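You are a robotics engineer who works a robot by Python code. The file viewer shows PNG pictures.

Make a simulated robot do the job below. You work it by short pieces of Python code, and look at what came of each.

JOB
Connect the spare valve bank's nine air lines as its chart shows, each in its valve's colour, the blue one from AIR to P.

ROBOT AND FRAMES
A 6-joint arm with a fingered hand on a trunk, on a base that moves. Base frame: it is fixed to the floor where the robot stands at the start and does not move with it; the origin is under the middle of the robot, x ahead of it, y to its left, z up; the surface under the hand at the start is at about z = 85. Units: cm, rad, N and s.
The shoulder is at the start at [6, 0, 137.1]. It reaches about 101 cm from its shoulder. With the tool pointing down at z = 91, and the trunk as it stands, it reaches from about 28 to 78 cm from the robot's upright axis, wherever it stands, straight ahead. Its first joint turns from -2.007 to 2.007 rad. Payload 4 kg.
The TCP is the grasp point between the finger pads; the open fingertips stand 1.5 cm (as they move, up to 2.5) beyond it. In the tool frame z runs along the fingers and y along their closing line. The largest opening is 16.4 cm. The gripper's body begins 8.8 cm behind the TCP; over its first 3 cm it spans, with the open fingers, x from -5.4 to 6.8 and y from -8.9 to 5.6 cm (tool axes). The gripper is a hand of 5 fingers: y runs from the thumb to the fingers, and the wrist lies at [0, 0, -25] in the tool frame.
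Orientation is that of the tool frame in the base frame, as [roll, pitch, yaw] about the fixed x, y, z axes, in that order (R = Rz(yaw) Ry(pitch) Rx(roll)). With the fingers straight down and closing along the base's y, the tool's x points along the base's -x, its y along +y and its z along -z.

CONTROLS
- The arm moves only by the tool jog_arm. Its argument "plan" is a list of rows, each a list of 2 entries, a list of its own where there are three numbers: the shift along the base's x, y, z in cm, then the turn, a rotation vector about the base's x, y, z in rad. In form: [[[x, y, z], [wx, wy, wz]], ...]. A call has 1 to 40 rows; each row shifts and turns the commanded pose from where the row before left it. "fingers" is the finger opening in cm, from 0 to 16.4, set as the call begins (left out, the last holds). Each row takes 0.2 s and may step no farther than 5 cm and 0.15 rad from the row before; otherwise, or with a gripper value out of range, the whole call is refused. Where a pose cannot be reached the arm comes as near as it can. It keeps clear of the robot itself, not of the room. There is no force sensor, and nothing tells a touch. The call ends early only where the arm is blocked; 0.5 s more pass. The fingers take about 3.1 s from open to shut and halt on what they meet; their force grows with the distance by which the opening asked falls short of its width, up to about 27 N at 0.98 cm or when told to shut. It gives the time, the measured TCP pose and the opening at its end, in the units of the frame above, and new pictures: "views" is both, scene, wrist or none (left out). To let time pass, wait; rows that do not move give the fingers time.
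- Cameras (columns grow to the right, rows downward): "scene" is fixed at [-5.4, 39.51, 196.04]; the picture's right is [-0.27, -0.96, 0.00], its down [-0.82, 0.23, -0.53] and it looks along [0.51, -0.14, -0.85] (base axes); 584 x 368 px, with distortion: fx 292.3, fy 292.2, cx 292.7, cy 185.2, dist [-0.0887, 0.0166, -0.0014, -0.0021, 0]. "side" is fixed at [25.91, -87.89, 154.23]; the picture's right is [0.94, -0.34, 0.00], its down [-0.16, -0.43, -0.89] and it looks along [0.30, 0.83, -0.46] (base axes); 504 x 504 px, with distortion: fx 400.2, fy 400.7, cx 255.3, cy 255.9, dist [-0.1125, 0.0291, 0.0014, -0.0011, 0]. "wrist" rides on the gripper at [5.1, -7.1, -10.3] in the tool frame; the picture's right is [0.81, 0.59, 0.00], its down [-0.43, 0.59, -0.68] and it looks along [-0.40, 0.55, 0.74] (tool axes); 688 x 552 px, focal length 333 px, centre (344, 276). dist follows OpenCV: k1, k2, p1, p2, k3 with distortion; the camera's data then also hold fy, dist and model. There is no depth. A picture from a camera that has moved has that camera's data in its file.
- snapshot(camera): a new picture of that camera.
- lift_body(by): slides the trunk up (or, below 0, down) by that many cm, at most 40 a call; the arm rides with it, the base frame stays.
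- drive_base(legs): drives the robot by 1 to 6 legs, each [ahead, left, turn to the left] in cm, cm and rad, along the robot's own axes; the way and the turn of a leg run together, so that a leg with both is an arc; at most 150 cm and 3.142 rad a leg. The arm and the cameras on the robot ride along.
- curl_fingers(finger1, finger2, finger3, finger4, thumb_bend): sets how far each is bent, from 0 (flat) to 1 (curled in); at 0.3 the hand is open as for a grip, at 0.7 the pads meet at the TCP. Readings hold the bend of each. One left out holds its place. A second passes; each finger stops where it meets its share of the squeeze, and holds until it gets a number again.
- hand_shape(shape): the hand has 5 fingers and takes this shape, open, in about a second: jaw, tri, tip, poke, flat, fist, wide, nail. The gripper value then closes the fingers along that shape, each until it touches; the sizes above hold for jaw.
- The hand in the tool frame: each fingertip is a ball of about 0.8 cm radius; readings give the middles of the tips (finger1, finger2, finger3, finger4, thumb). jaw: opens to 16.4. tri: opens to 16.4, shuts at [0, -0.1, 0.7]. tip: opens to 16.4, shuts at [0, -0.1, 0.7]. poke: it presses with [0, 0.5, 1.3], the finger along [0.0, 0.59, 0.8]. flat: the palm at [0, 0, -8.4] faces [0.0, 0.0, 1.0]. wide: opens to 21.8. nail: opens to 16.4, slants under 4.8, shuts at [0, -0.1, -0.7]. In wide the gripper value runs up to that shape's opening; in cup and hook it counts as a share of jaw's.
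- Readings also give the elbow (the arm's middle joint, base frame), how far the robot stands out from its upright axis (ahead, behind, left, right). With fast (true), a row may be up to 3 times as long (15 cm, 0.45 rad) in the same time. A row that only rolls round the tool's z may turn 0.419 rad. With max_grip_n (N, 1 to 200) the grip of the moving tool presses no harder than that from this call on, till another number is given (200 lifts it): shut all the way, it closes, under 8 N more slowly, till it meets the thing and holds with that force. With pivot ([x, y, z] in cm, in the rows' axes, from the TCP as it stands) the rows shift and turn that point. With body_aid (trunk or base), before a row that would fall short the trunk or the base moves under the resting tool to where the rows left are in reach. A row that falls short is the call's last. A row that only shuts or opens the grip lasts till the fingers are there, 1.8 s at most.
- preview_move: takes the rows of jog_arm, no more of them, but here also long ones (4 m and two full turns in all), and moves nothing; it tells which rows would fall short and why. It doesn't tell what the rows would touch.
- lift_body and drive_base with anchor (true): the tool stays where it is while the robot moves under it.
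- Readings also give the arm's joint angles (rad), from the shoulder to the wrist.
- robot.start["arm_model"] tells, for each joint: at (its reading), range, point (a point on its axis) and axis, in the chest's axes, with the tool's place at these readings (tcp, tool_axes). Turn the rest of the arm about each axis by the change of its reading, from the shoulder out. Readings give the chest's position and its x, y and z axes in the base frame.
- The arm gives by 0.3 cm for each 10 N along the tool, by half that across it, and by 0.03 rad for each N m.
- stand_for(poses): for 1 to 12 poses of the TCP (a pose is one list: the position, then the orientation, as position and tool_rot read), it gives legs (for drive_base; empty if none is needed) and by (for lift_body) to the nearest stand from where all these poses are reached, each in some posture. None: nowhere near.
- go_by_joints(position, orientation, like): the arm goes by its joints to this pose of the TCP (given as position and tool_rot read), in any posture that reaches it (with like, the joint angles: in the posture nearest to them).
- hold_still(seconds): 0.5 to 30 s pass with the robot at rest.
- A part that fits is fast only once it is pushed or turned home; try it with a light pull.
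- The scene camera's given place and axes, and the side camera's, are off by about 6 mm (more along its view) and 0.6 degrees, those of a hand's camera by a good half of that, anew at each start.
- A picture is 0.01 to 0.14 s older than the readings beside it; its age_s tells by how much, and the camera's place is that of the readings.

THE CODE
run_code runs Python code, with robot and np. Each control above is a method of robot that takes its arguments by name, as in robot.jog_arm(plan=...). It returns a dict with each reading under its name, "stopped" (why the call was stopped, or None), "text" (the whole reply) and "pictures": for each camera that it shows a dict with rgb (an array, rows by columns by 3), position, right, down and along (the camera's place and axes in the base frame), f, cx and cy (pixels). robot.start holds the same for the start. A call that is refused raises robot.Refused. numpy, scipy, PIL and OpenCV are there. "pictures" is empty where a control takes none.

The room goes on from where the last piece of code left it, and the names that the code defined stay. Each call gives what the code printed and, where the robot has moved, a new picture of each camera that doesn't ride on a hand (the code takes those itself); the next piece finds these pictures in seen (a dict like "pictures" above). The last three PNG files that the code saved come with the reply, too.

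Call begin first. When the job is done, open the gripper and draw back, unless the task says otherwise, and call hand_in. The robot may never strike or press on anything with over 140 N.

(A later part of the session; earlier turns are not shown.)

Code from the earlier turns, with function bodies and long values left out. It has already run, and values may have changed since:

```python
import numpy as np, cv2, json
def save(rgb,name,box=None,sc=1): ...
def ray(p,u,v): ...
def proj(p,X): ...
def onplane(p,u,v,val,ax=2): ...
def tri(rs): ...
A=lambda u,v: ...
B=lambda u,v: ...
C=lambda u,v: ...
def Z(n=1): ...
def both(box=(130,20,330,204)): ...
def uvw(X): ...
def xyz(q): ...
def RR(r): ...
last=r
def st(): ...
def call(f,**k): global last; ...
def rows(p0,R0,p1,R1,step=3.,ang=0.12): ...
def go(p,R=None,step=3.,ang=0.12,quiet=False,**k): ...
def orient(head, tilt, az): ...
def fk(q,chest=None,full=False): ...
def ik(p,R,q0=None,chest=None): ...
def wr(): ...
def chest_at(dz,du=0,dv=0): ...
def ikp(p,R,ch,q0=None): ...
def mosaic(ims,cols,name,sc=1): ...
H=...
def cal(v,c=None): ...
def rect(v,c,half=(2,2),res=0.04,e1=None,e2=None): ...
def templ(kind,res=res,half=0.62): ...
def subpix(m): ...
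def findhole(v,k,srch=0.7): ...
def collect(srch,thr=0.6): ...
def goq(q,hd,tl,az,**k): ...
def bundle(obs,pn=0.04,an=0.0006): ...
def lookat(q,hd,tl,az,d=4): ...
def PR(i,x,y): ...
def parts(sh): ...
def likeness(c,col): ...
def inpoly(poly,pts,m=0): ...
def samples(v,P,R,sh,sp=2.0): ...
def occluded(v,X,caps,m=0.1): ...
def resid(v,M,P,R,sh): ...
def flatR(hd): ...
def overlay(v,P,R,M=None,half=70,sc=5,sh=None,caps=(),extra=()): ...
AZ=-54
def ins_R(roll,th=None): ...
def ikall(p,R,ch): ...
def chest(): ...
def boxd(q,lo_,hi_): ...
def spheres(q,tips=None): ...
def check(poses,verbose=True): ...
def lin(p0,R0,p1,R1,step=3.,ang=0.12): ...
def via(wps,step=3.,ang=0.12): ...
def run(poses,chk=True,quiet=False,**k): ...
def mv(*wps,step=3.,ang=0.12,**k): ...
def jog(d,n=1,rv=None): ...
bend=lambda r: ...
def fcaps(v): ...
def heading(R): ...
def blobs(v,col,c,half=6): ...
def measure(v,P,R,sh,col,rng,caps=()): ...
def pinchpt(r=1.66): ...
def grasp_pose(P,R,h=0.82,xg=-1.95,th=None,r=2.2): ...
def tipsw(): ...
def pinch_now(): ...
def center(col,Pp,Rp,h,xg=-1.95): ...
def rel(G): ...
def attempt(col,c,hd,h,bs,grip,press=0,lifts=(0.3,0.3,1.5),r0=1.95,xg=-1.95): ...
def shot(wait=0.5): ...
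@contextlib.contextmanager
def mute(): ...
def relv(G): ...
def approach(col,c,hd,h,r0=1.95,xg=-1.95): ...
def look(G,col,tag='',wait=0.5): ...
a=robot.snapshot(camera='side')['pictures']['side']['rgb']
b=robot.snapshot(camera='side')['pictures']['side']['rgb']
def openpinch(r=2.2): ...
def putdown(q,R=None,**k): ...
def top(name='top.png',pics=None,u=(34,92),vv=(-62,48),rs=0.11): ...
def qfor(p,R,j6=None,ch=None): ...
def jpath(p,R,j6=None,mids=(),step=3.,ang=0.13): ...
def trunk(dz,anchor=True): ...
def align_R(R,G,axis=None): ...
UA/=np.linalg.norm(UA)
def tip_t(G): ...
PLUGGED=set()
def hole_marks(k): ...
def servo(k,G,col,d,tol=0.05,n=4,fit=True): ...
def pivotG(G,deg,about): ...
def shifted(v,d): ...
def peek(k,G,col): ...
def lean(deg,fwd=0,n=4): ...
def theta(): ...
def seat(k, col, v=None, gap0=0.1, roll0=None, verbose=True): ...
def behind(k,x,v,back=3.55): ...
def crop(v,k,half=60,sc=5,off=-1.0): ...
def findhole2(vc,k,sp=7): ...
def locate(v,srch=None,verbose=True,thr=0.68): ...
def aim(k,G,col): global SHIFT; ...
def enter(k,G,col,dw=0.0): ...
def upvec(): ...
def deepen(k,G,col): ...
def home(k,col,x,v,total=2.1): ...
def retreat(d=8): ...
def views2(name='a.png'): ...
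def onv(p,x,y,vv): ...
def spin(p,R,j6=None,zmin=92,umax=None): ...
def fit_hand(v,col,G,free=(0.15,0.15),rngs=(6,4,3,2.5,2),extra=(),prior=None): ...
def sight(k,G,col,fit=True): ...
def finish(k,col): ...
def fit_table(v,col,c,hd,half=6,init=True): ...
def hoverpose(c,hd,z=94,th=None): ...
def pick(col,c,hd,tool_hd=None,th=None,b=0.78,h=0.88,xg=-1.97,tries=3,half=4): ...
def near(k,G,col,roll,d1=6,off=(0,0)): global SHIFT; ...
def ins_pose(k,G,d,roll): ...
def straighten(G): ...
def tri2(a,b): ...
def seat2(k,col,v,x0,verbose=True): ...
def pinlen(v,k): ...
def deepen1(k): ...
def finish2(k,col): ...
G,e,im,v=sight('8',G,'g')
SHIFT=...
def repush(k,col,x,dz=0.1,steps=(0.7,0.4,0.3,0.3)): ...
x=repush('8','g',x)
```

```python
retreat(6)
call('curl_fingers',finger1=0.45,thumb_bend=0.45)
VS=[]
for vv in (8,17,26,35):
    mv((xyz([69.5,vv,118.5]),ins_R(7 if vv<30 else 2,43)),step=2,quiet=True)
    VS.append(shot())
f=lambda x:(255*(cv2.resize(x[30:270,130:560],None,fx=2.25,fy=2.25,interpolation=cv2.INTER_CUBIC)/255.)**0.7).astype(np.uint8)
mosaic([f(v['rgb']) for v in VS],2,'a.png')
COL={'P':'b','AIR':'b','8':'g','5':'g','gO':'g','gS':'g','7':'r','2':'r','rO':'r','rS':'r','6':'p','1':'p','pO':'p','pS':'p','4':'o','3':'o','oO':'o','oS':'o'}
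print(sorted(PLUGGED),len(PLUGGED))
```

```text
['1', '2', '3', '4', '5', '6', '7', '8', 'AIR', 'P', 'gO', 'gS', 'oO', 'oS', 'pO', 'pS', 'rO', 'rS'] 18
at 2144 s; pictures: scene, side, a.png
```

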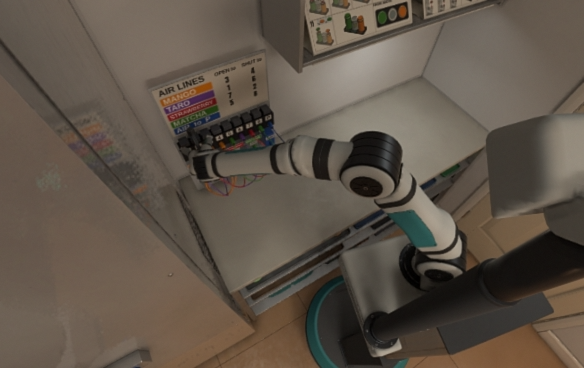

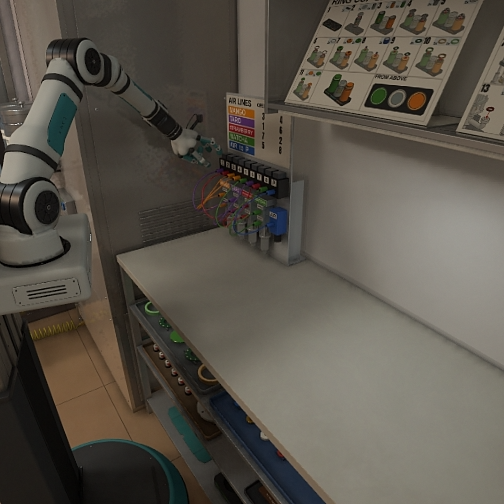

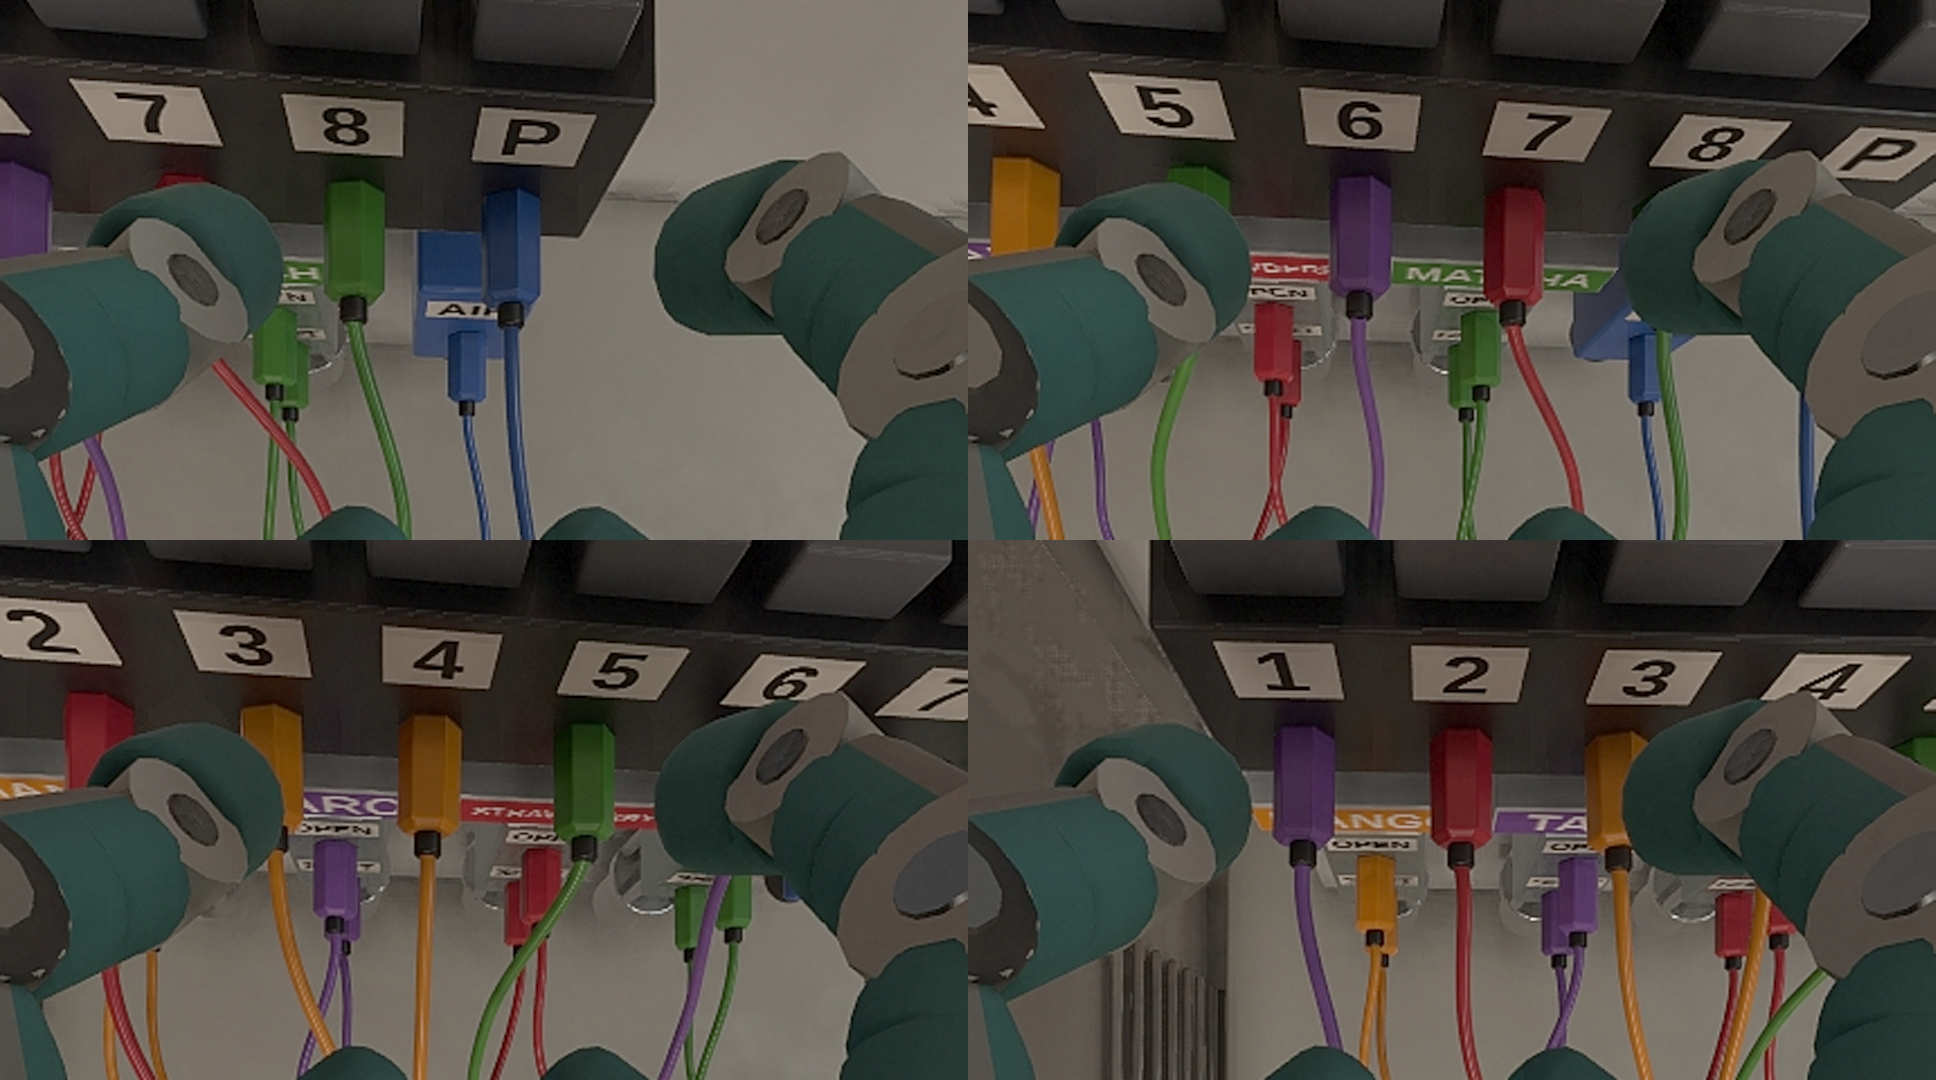

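```python
best={'P':0,'AIR':0,'8':0,'7':1,'6':1,'5':2,'4':2,'3':3,'2':3,'1':3,'gO':1,'gS':2,'rO':1,'rS':3,'pO':2,'pS':3,'oO':3,'oS':3}
ims=[]
for k,i in best.items():
    vc=cal(shifted(VS[i],SHIFT));im=cv2.resize(overlay(vc,xyz(H[k]),flatR(0)),(320,320))
    im=np.ascontiguousarray((255*(im/255.)**0.75).astype(np.uint8));cv2.putText(im,k,(5,28),0,1,(255,255,0),2);ims.append(im)
mosaic(ims,6,'a.png')
mv((xyz([58,24,122]),ins_R(8,50)),step=2)
p,R=xyz([55,22,121]),orient(-12,92,AZ)
mv((p,R),step=2,ang=0.08)
v=shot();save((255*(cv2.resize(v['rgb'],None,fx=2,fy=2,interpolation=cv2.INTER_CUBIC)/255.)**0.75).astype(np.uint8),'b.png')
```

```text
check ok e 0.00 jump 0.08 j4..6 [-1.29  0.63 -2.41] [-0.94  0.66 -2.09] {}
  at [ 58.16  23.95 122.01] err [ 0.16 -0.05  0.01] 0.007 q [-1.29, 0.651, -2.086]
  CHECK BAD e 0.45 jump 0.18 j4..6 [-2.    0.68 -1.9 ] [-1.45  1.41 -1.  ] {}
Traceback (most recent call last):
  File "code163", line 9, in <module>
    mv((p,R),step=2,ang=0.08)
    ~~^^^^^^^^^^^^^^^^^^^^^^^
  File "code17", line 46, in mv
    def mv(*wps,step=3.,ang=0.12,**k): return run(via(wps,step,ang),**k)
                                              ~~~^^^^^^^^^^^^^^^^^^^^^^^
  File "code17", line 36, in run
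    if not ok or any(d<(0 if kk[1]!='tip' else -0.4) for kk,d in near.items()): raise RuntimeError('path refused by my check '+str(near))
                                                                                ^^^^^^^^^^^^^^^^^^^^^^^^^^^^^^^^^^^^^^^^^^^^^^^^^^^^^^^^^
RuntimeError: path refused by my check {}
at 2146 s; pictures: scene, side, a.png
```

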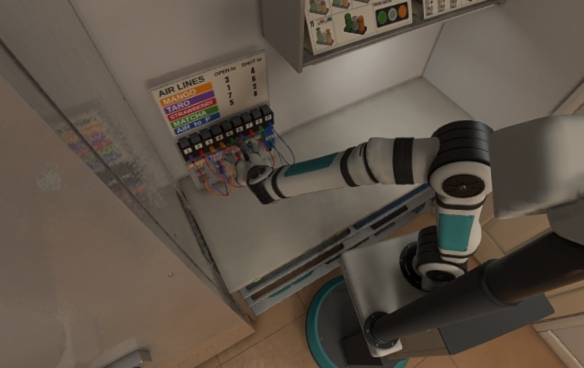

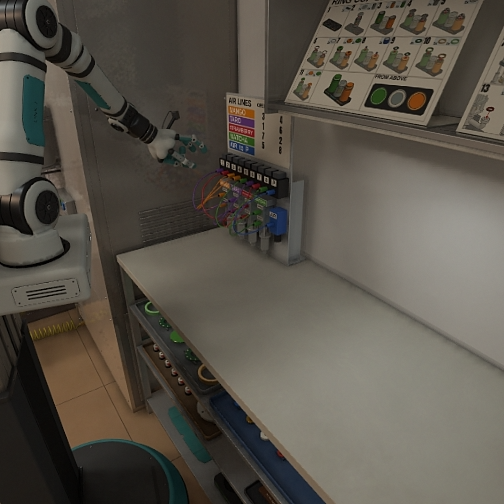

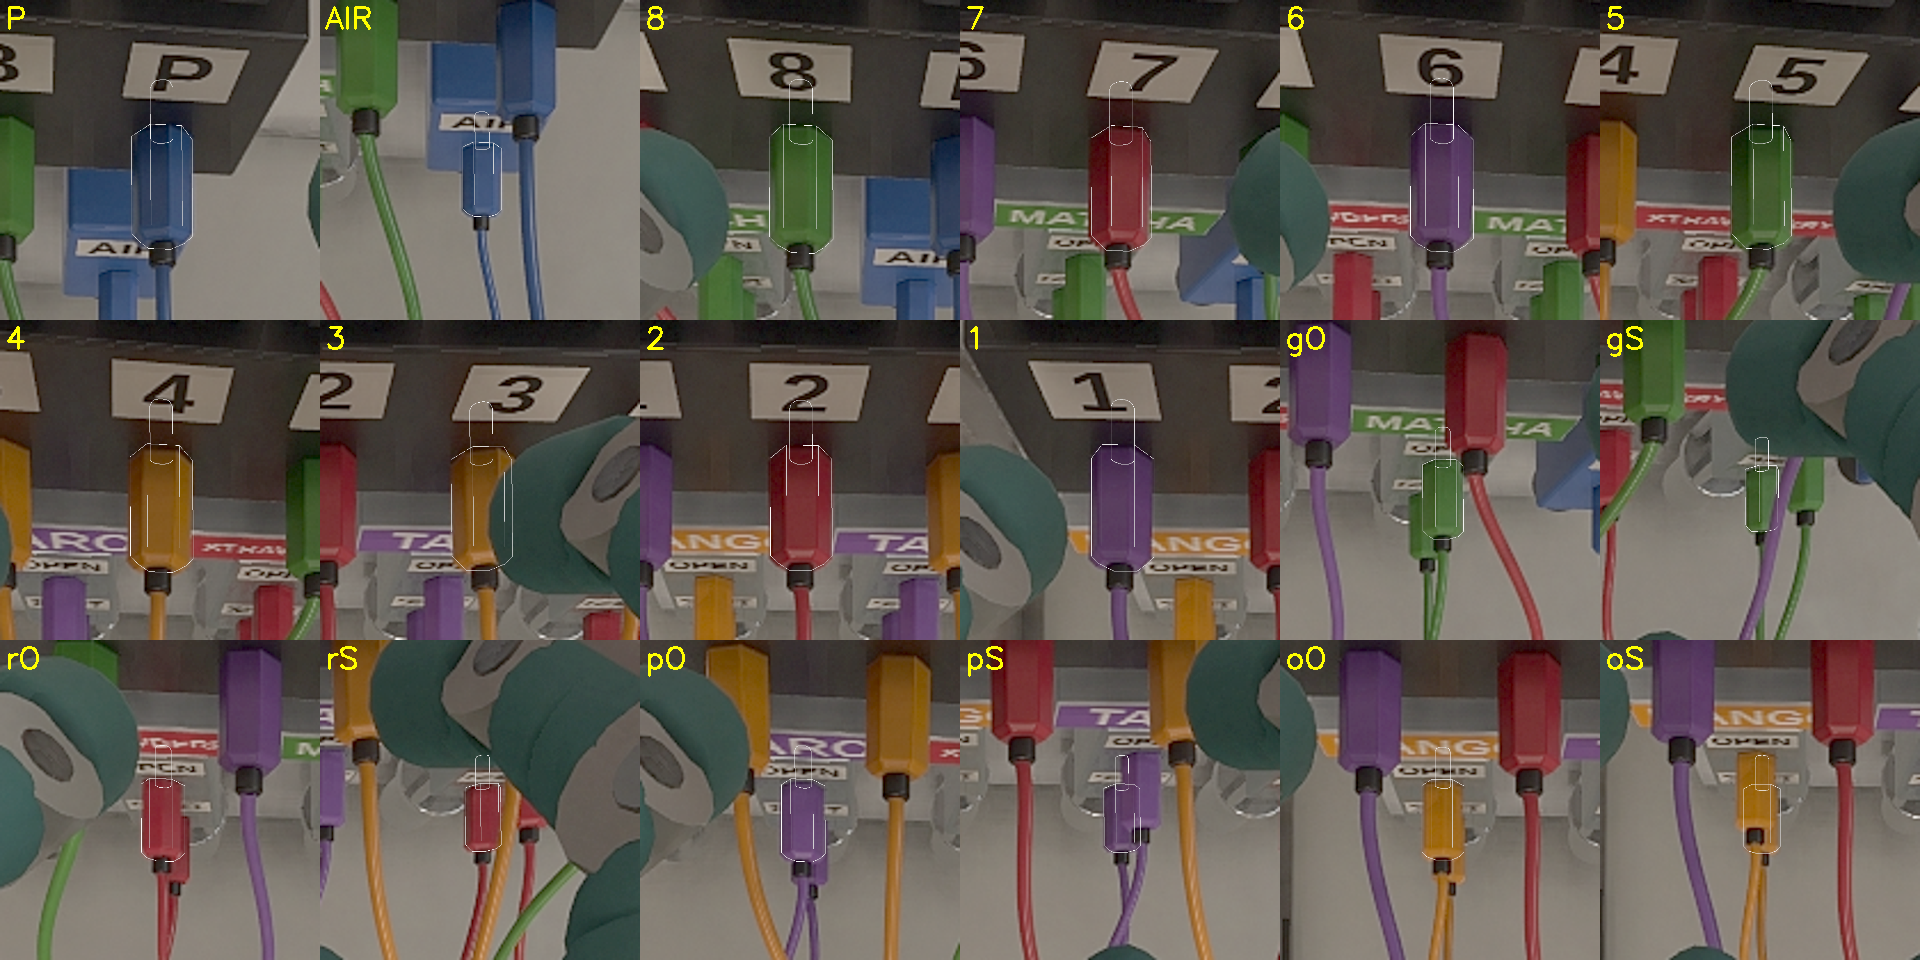

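```python
mv((xyz([52,20,124]),orient(-5,74,AZ)),step=2,ang=0.08)
call('hand_shape',shape='jaw')
call('jog_arm',plan=[[[0,0,0],[0,0,0]]]*3,fingers=16.4)
v=shot(1.0);save((255*(cv2.resize(v['rgb'],None,fx=2,fy=2,interpolation=cv2.INTER_CUBIC)/255.)**0.75).astype(np.uint8),'b.png')
mv((xyz([47,-8,122]),orient(-35,50,AZ)),step=2.5)
call('hold_still',seconds=5)
a=robot.snapshot(camera='side')['pictures']['side']['rgb'][85:275,165:325];b=robot.snapshot(camera='scene')['pictures']['scene']['rgb'][40:230,145:305]
f=lambda x:(255*(cv2.resize(x,(880,1045),interpolation=cv2.INTER_CUBIC)/255.)**0.75).astype(np.uint8)
mosaic([f(a),f(b)],2,'a.png')
print(uvw(st()[0]),last['bend'],last.get('opening'))
```

```text
check ok e 0.00 jump 0.19 j4..6 [-1.92  0.67 -1.9 ] [-1.45  1.   -1.22] {}
  at [ 51.92  20.13 123.93] err [-0.08  0.13 -0.07] 0.007 q [-1.915, 1.005, -1.229]
  CHECK BAD e 0.66 jump 0.08 j4..6 [-1.87  0.68 -1.87] [-1.29  0.98 -1.25] {}
Traceback (most recent call last):
  File "code164", line 5, in <module>
    mv((xyz([47,-8,122]),orient(-35,50,AZ)),step=2.5)
    ~~^^^^^^^^^^^^^^^^^^^^^^^^^^^^^^^^^^^^^^^^^^^^^^^
  File "code17", line 46, in mv
    def mv(*wps,step=3.,ang=0.12,**k): return run(via(wps,step,ang),**k)
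                                              ~~~^^^^^^^^^^^^^^^^^^^^^^^
  File "code17", line 36, in run
    if not ok or any(d<(0 if kk[1]!='tip' else -0.4) for kk,d in near.items()): raise RuntimeError('path refused by my check '+str(near))
                                                                                ^^^^^^^^^^^^^^^^^^^^^^^^^^^^^^^^^^^^^^^^^^^^^^^^^^^^^^^^^
RuntimeError: path refused by my check {}
at 2151 s; pictures: scene, side, b.png
```

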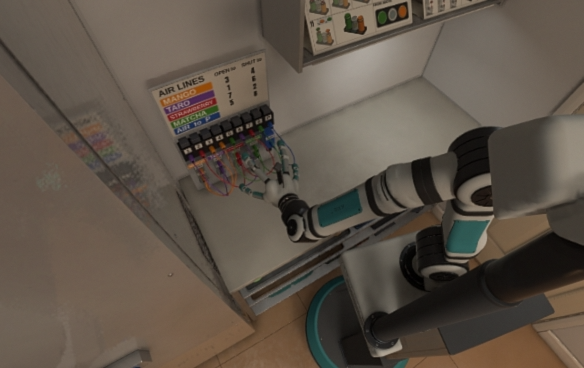

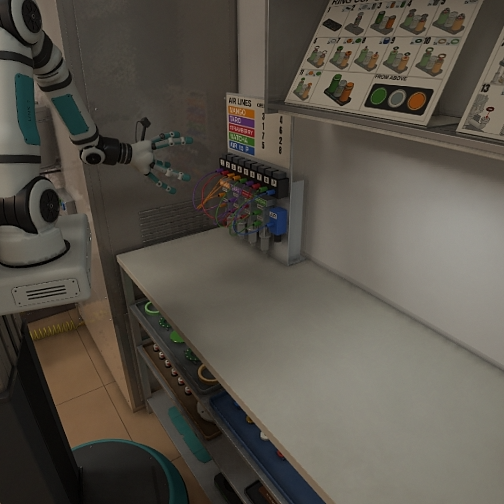

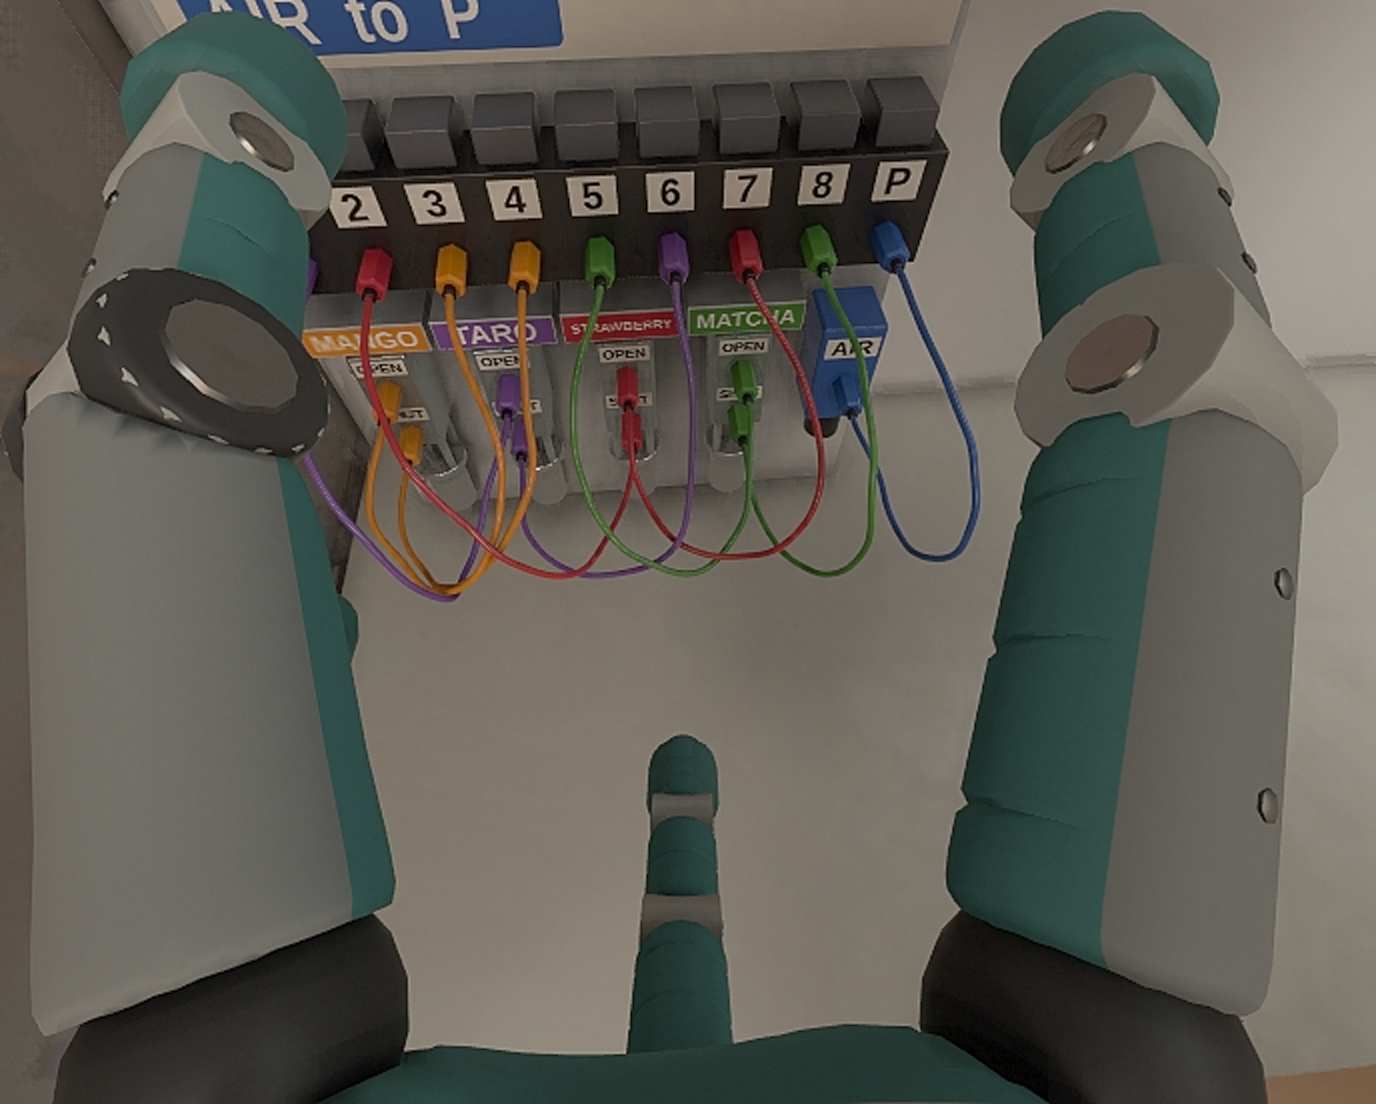

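```python
mv((xyz([54,8,123]),orient(-20,55,AZ)),(xyz([52,-14,121]),orient(-45,40,AZ)),step=2.5)
call('hold_still',seconds=5)
a=robot.snapshot(camera='side')['pictures']['side']['rgb'][85:275,165:325];b=robot.snapshot(camera='scene')['pictures']['scene']['rgb'][40:230,145:305]
f=lambda x:(255*(cv2.resize(x,(880,1045),interpolation=cv2.INTER_CUBIC)/255.)**0.75).astype(np.uint8)
mosaic([f(a),f(b)],2,'a.png')
print(uvw(st()[0]),last['bend'])
```

```text
check ok e 0.00 jump 0.12 j4..6 [-1.84  0.61 -2.18] [-0.98  0.94 -1.29] {}
  at [ 51.97 -14.13 120.86] err [-0.03 -0.13 -0.14] 0.006 q [-0.983, 0.606, -2.176]
[ 51.99 -14.12 120.86] [0.3, 0.3, 0.3, 0.3, 0.3]
at 2160 s; pictures: scene, side, a.png
```

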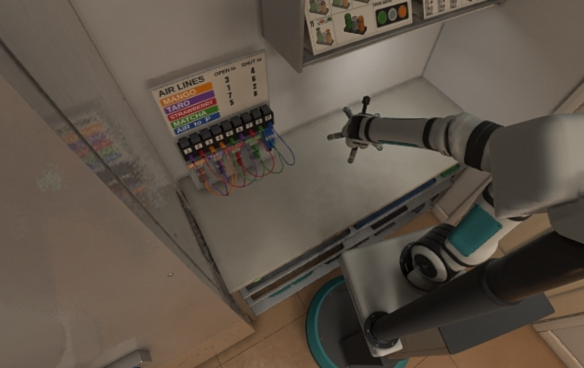

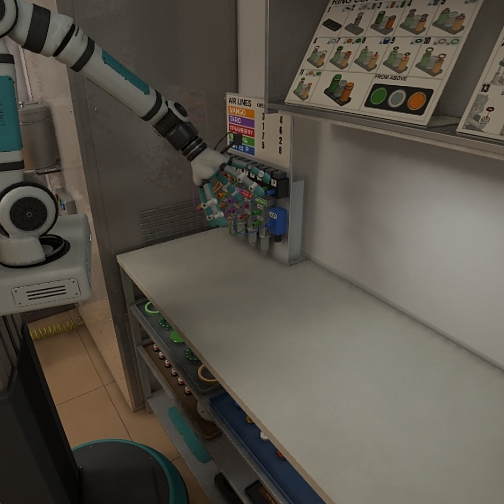

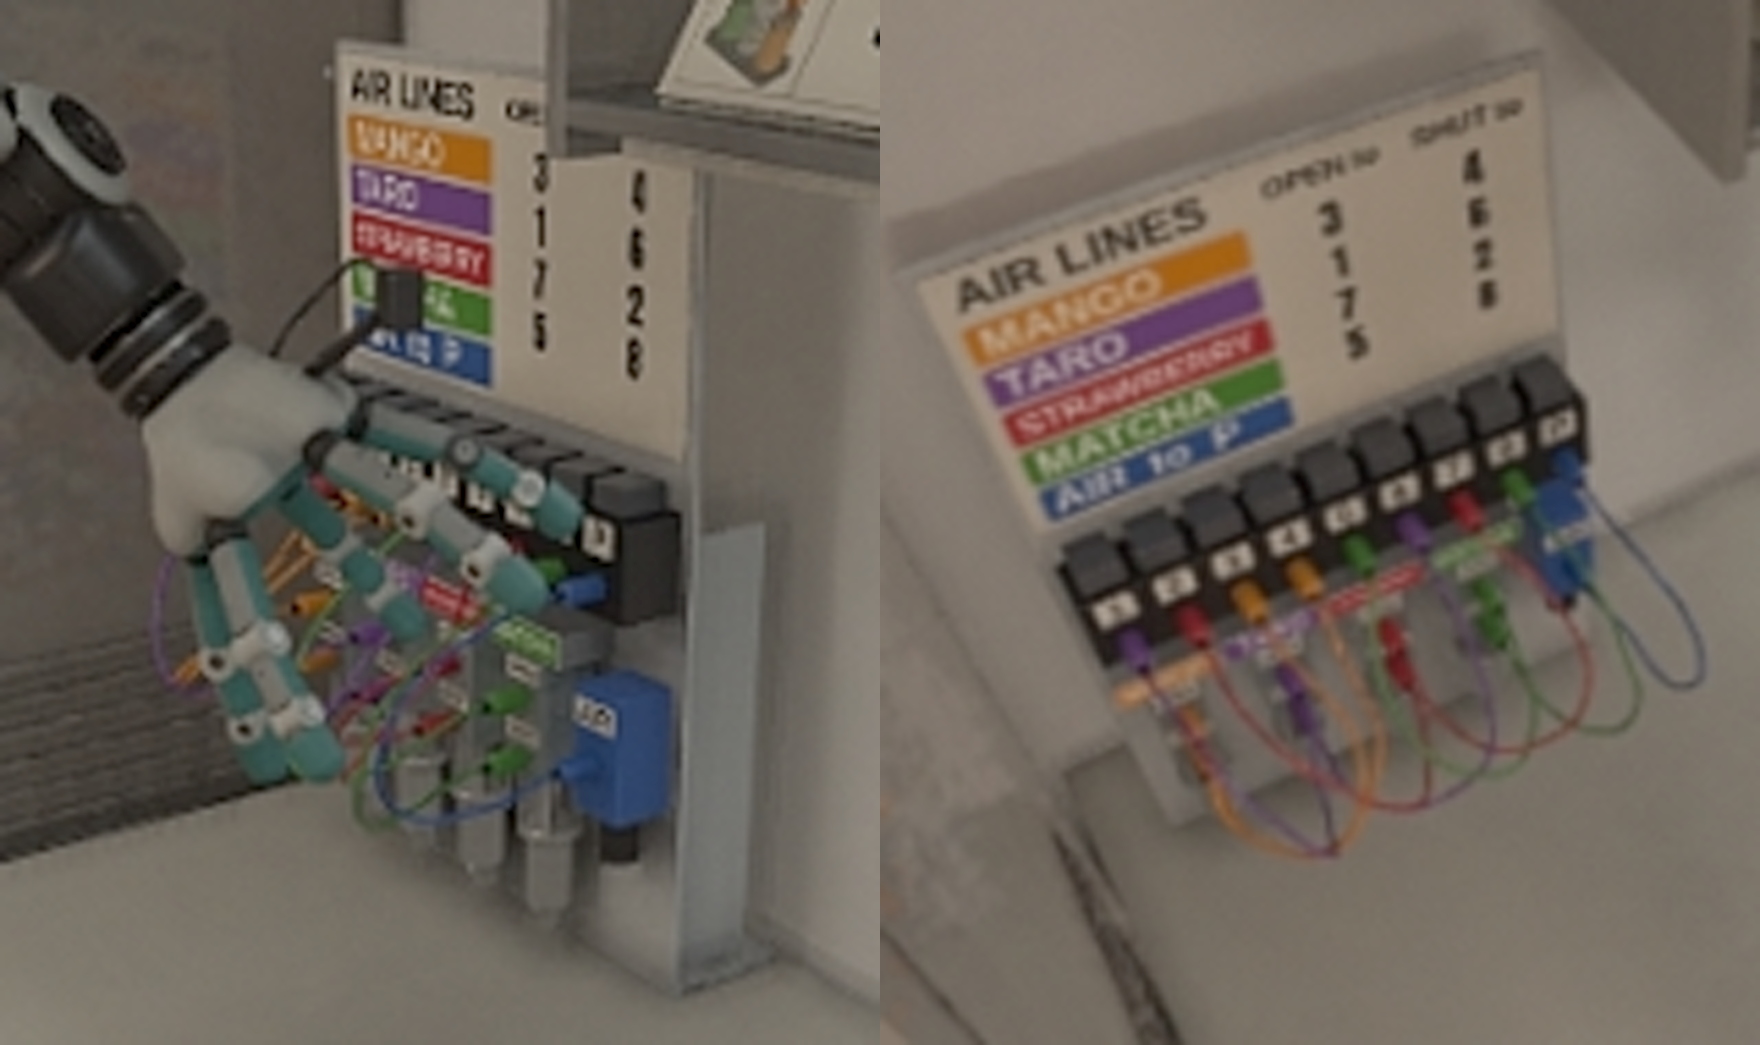

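Request:
hand_in()

```text
Handed in.
```

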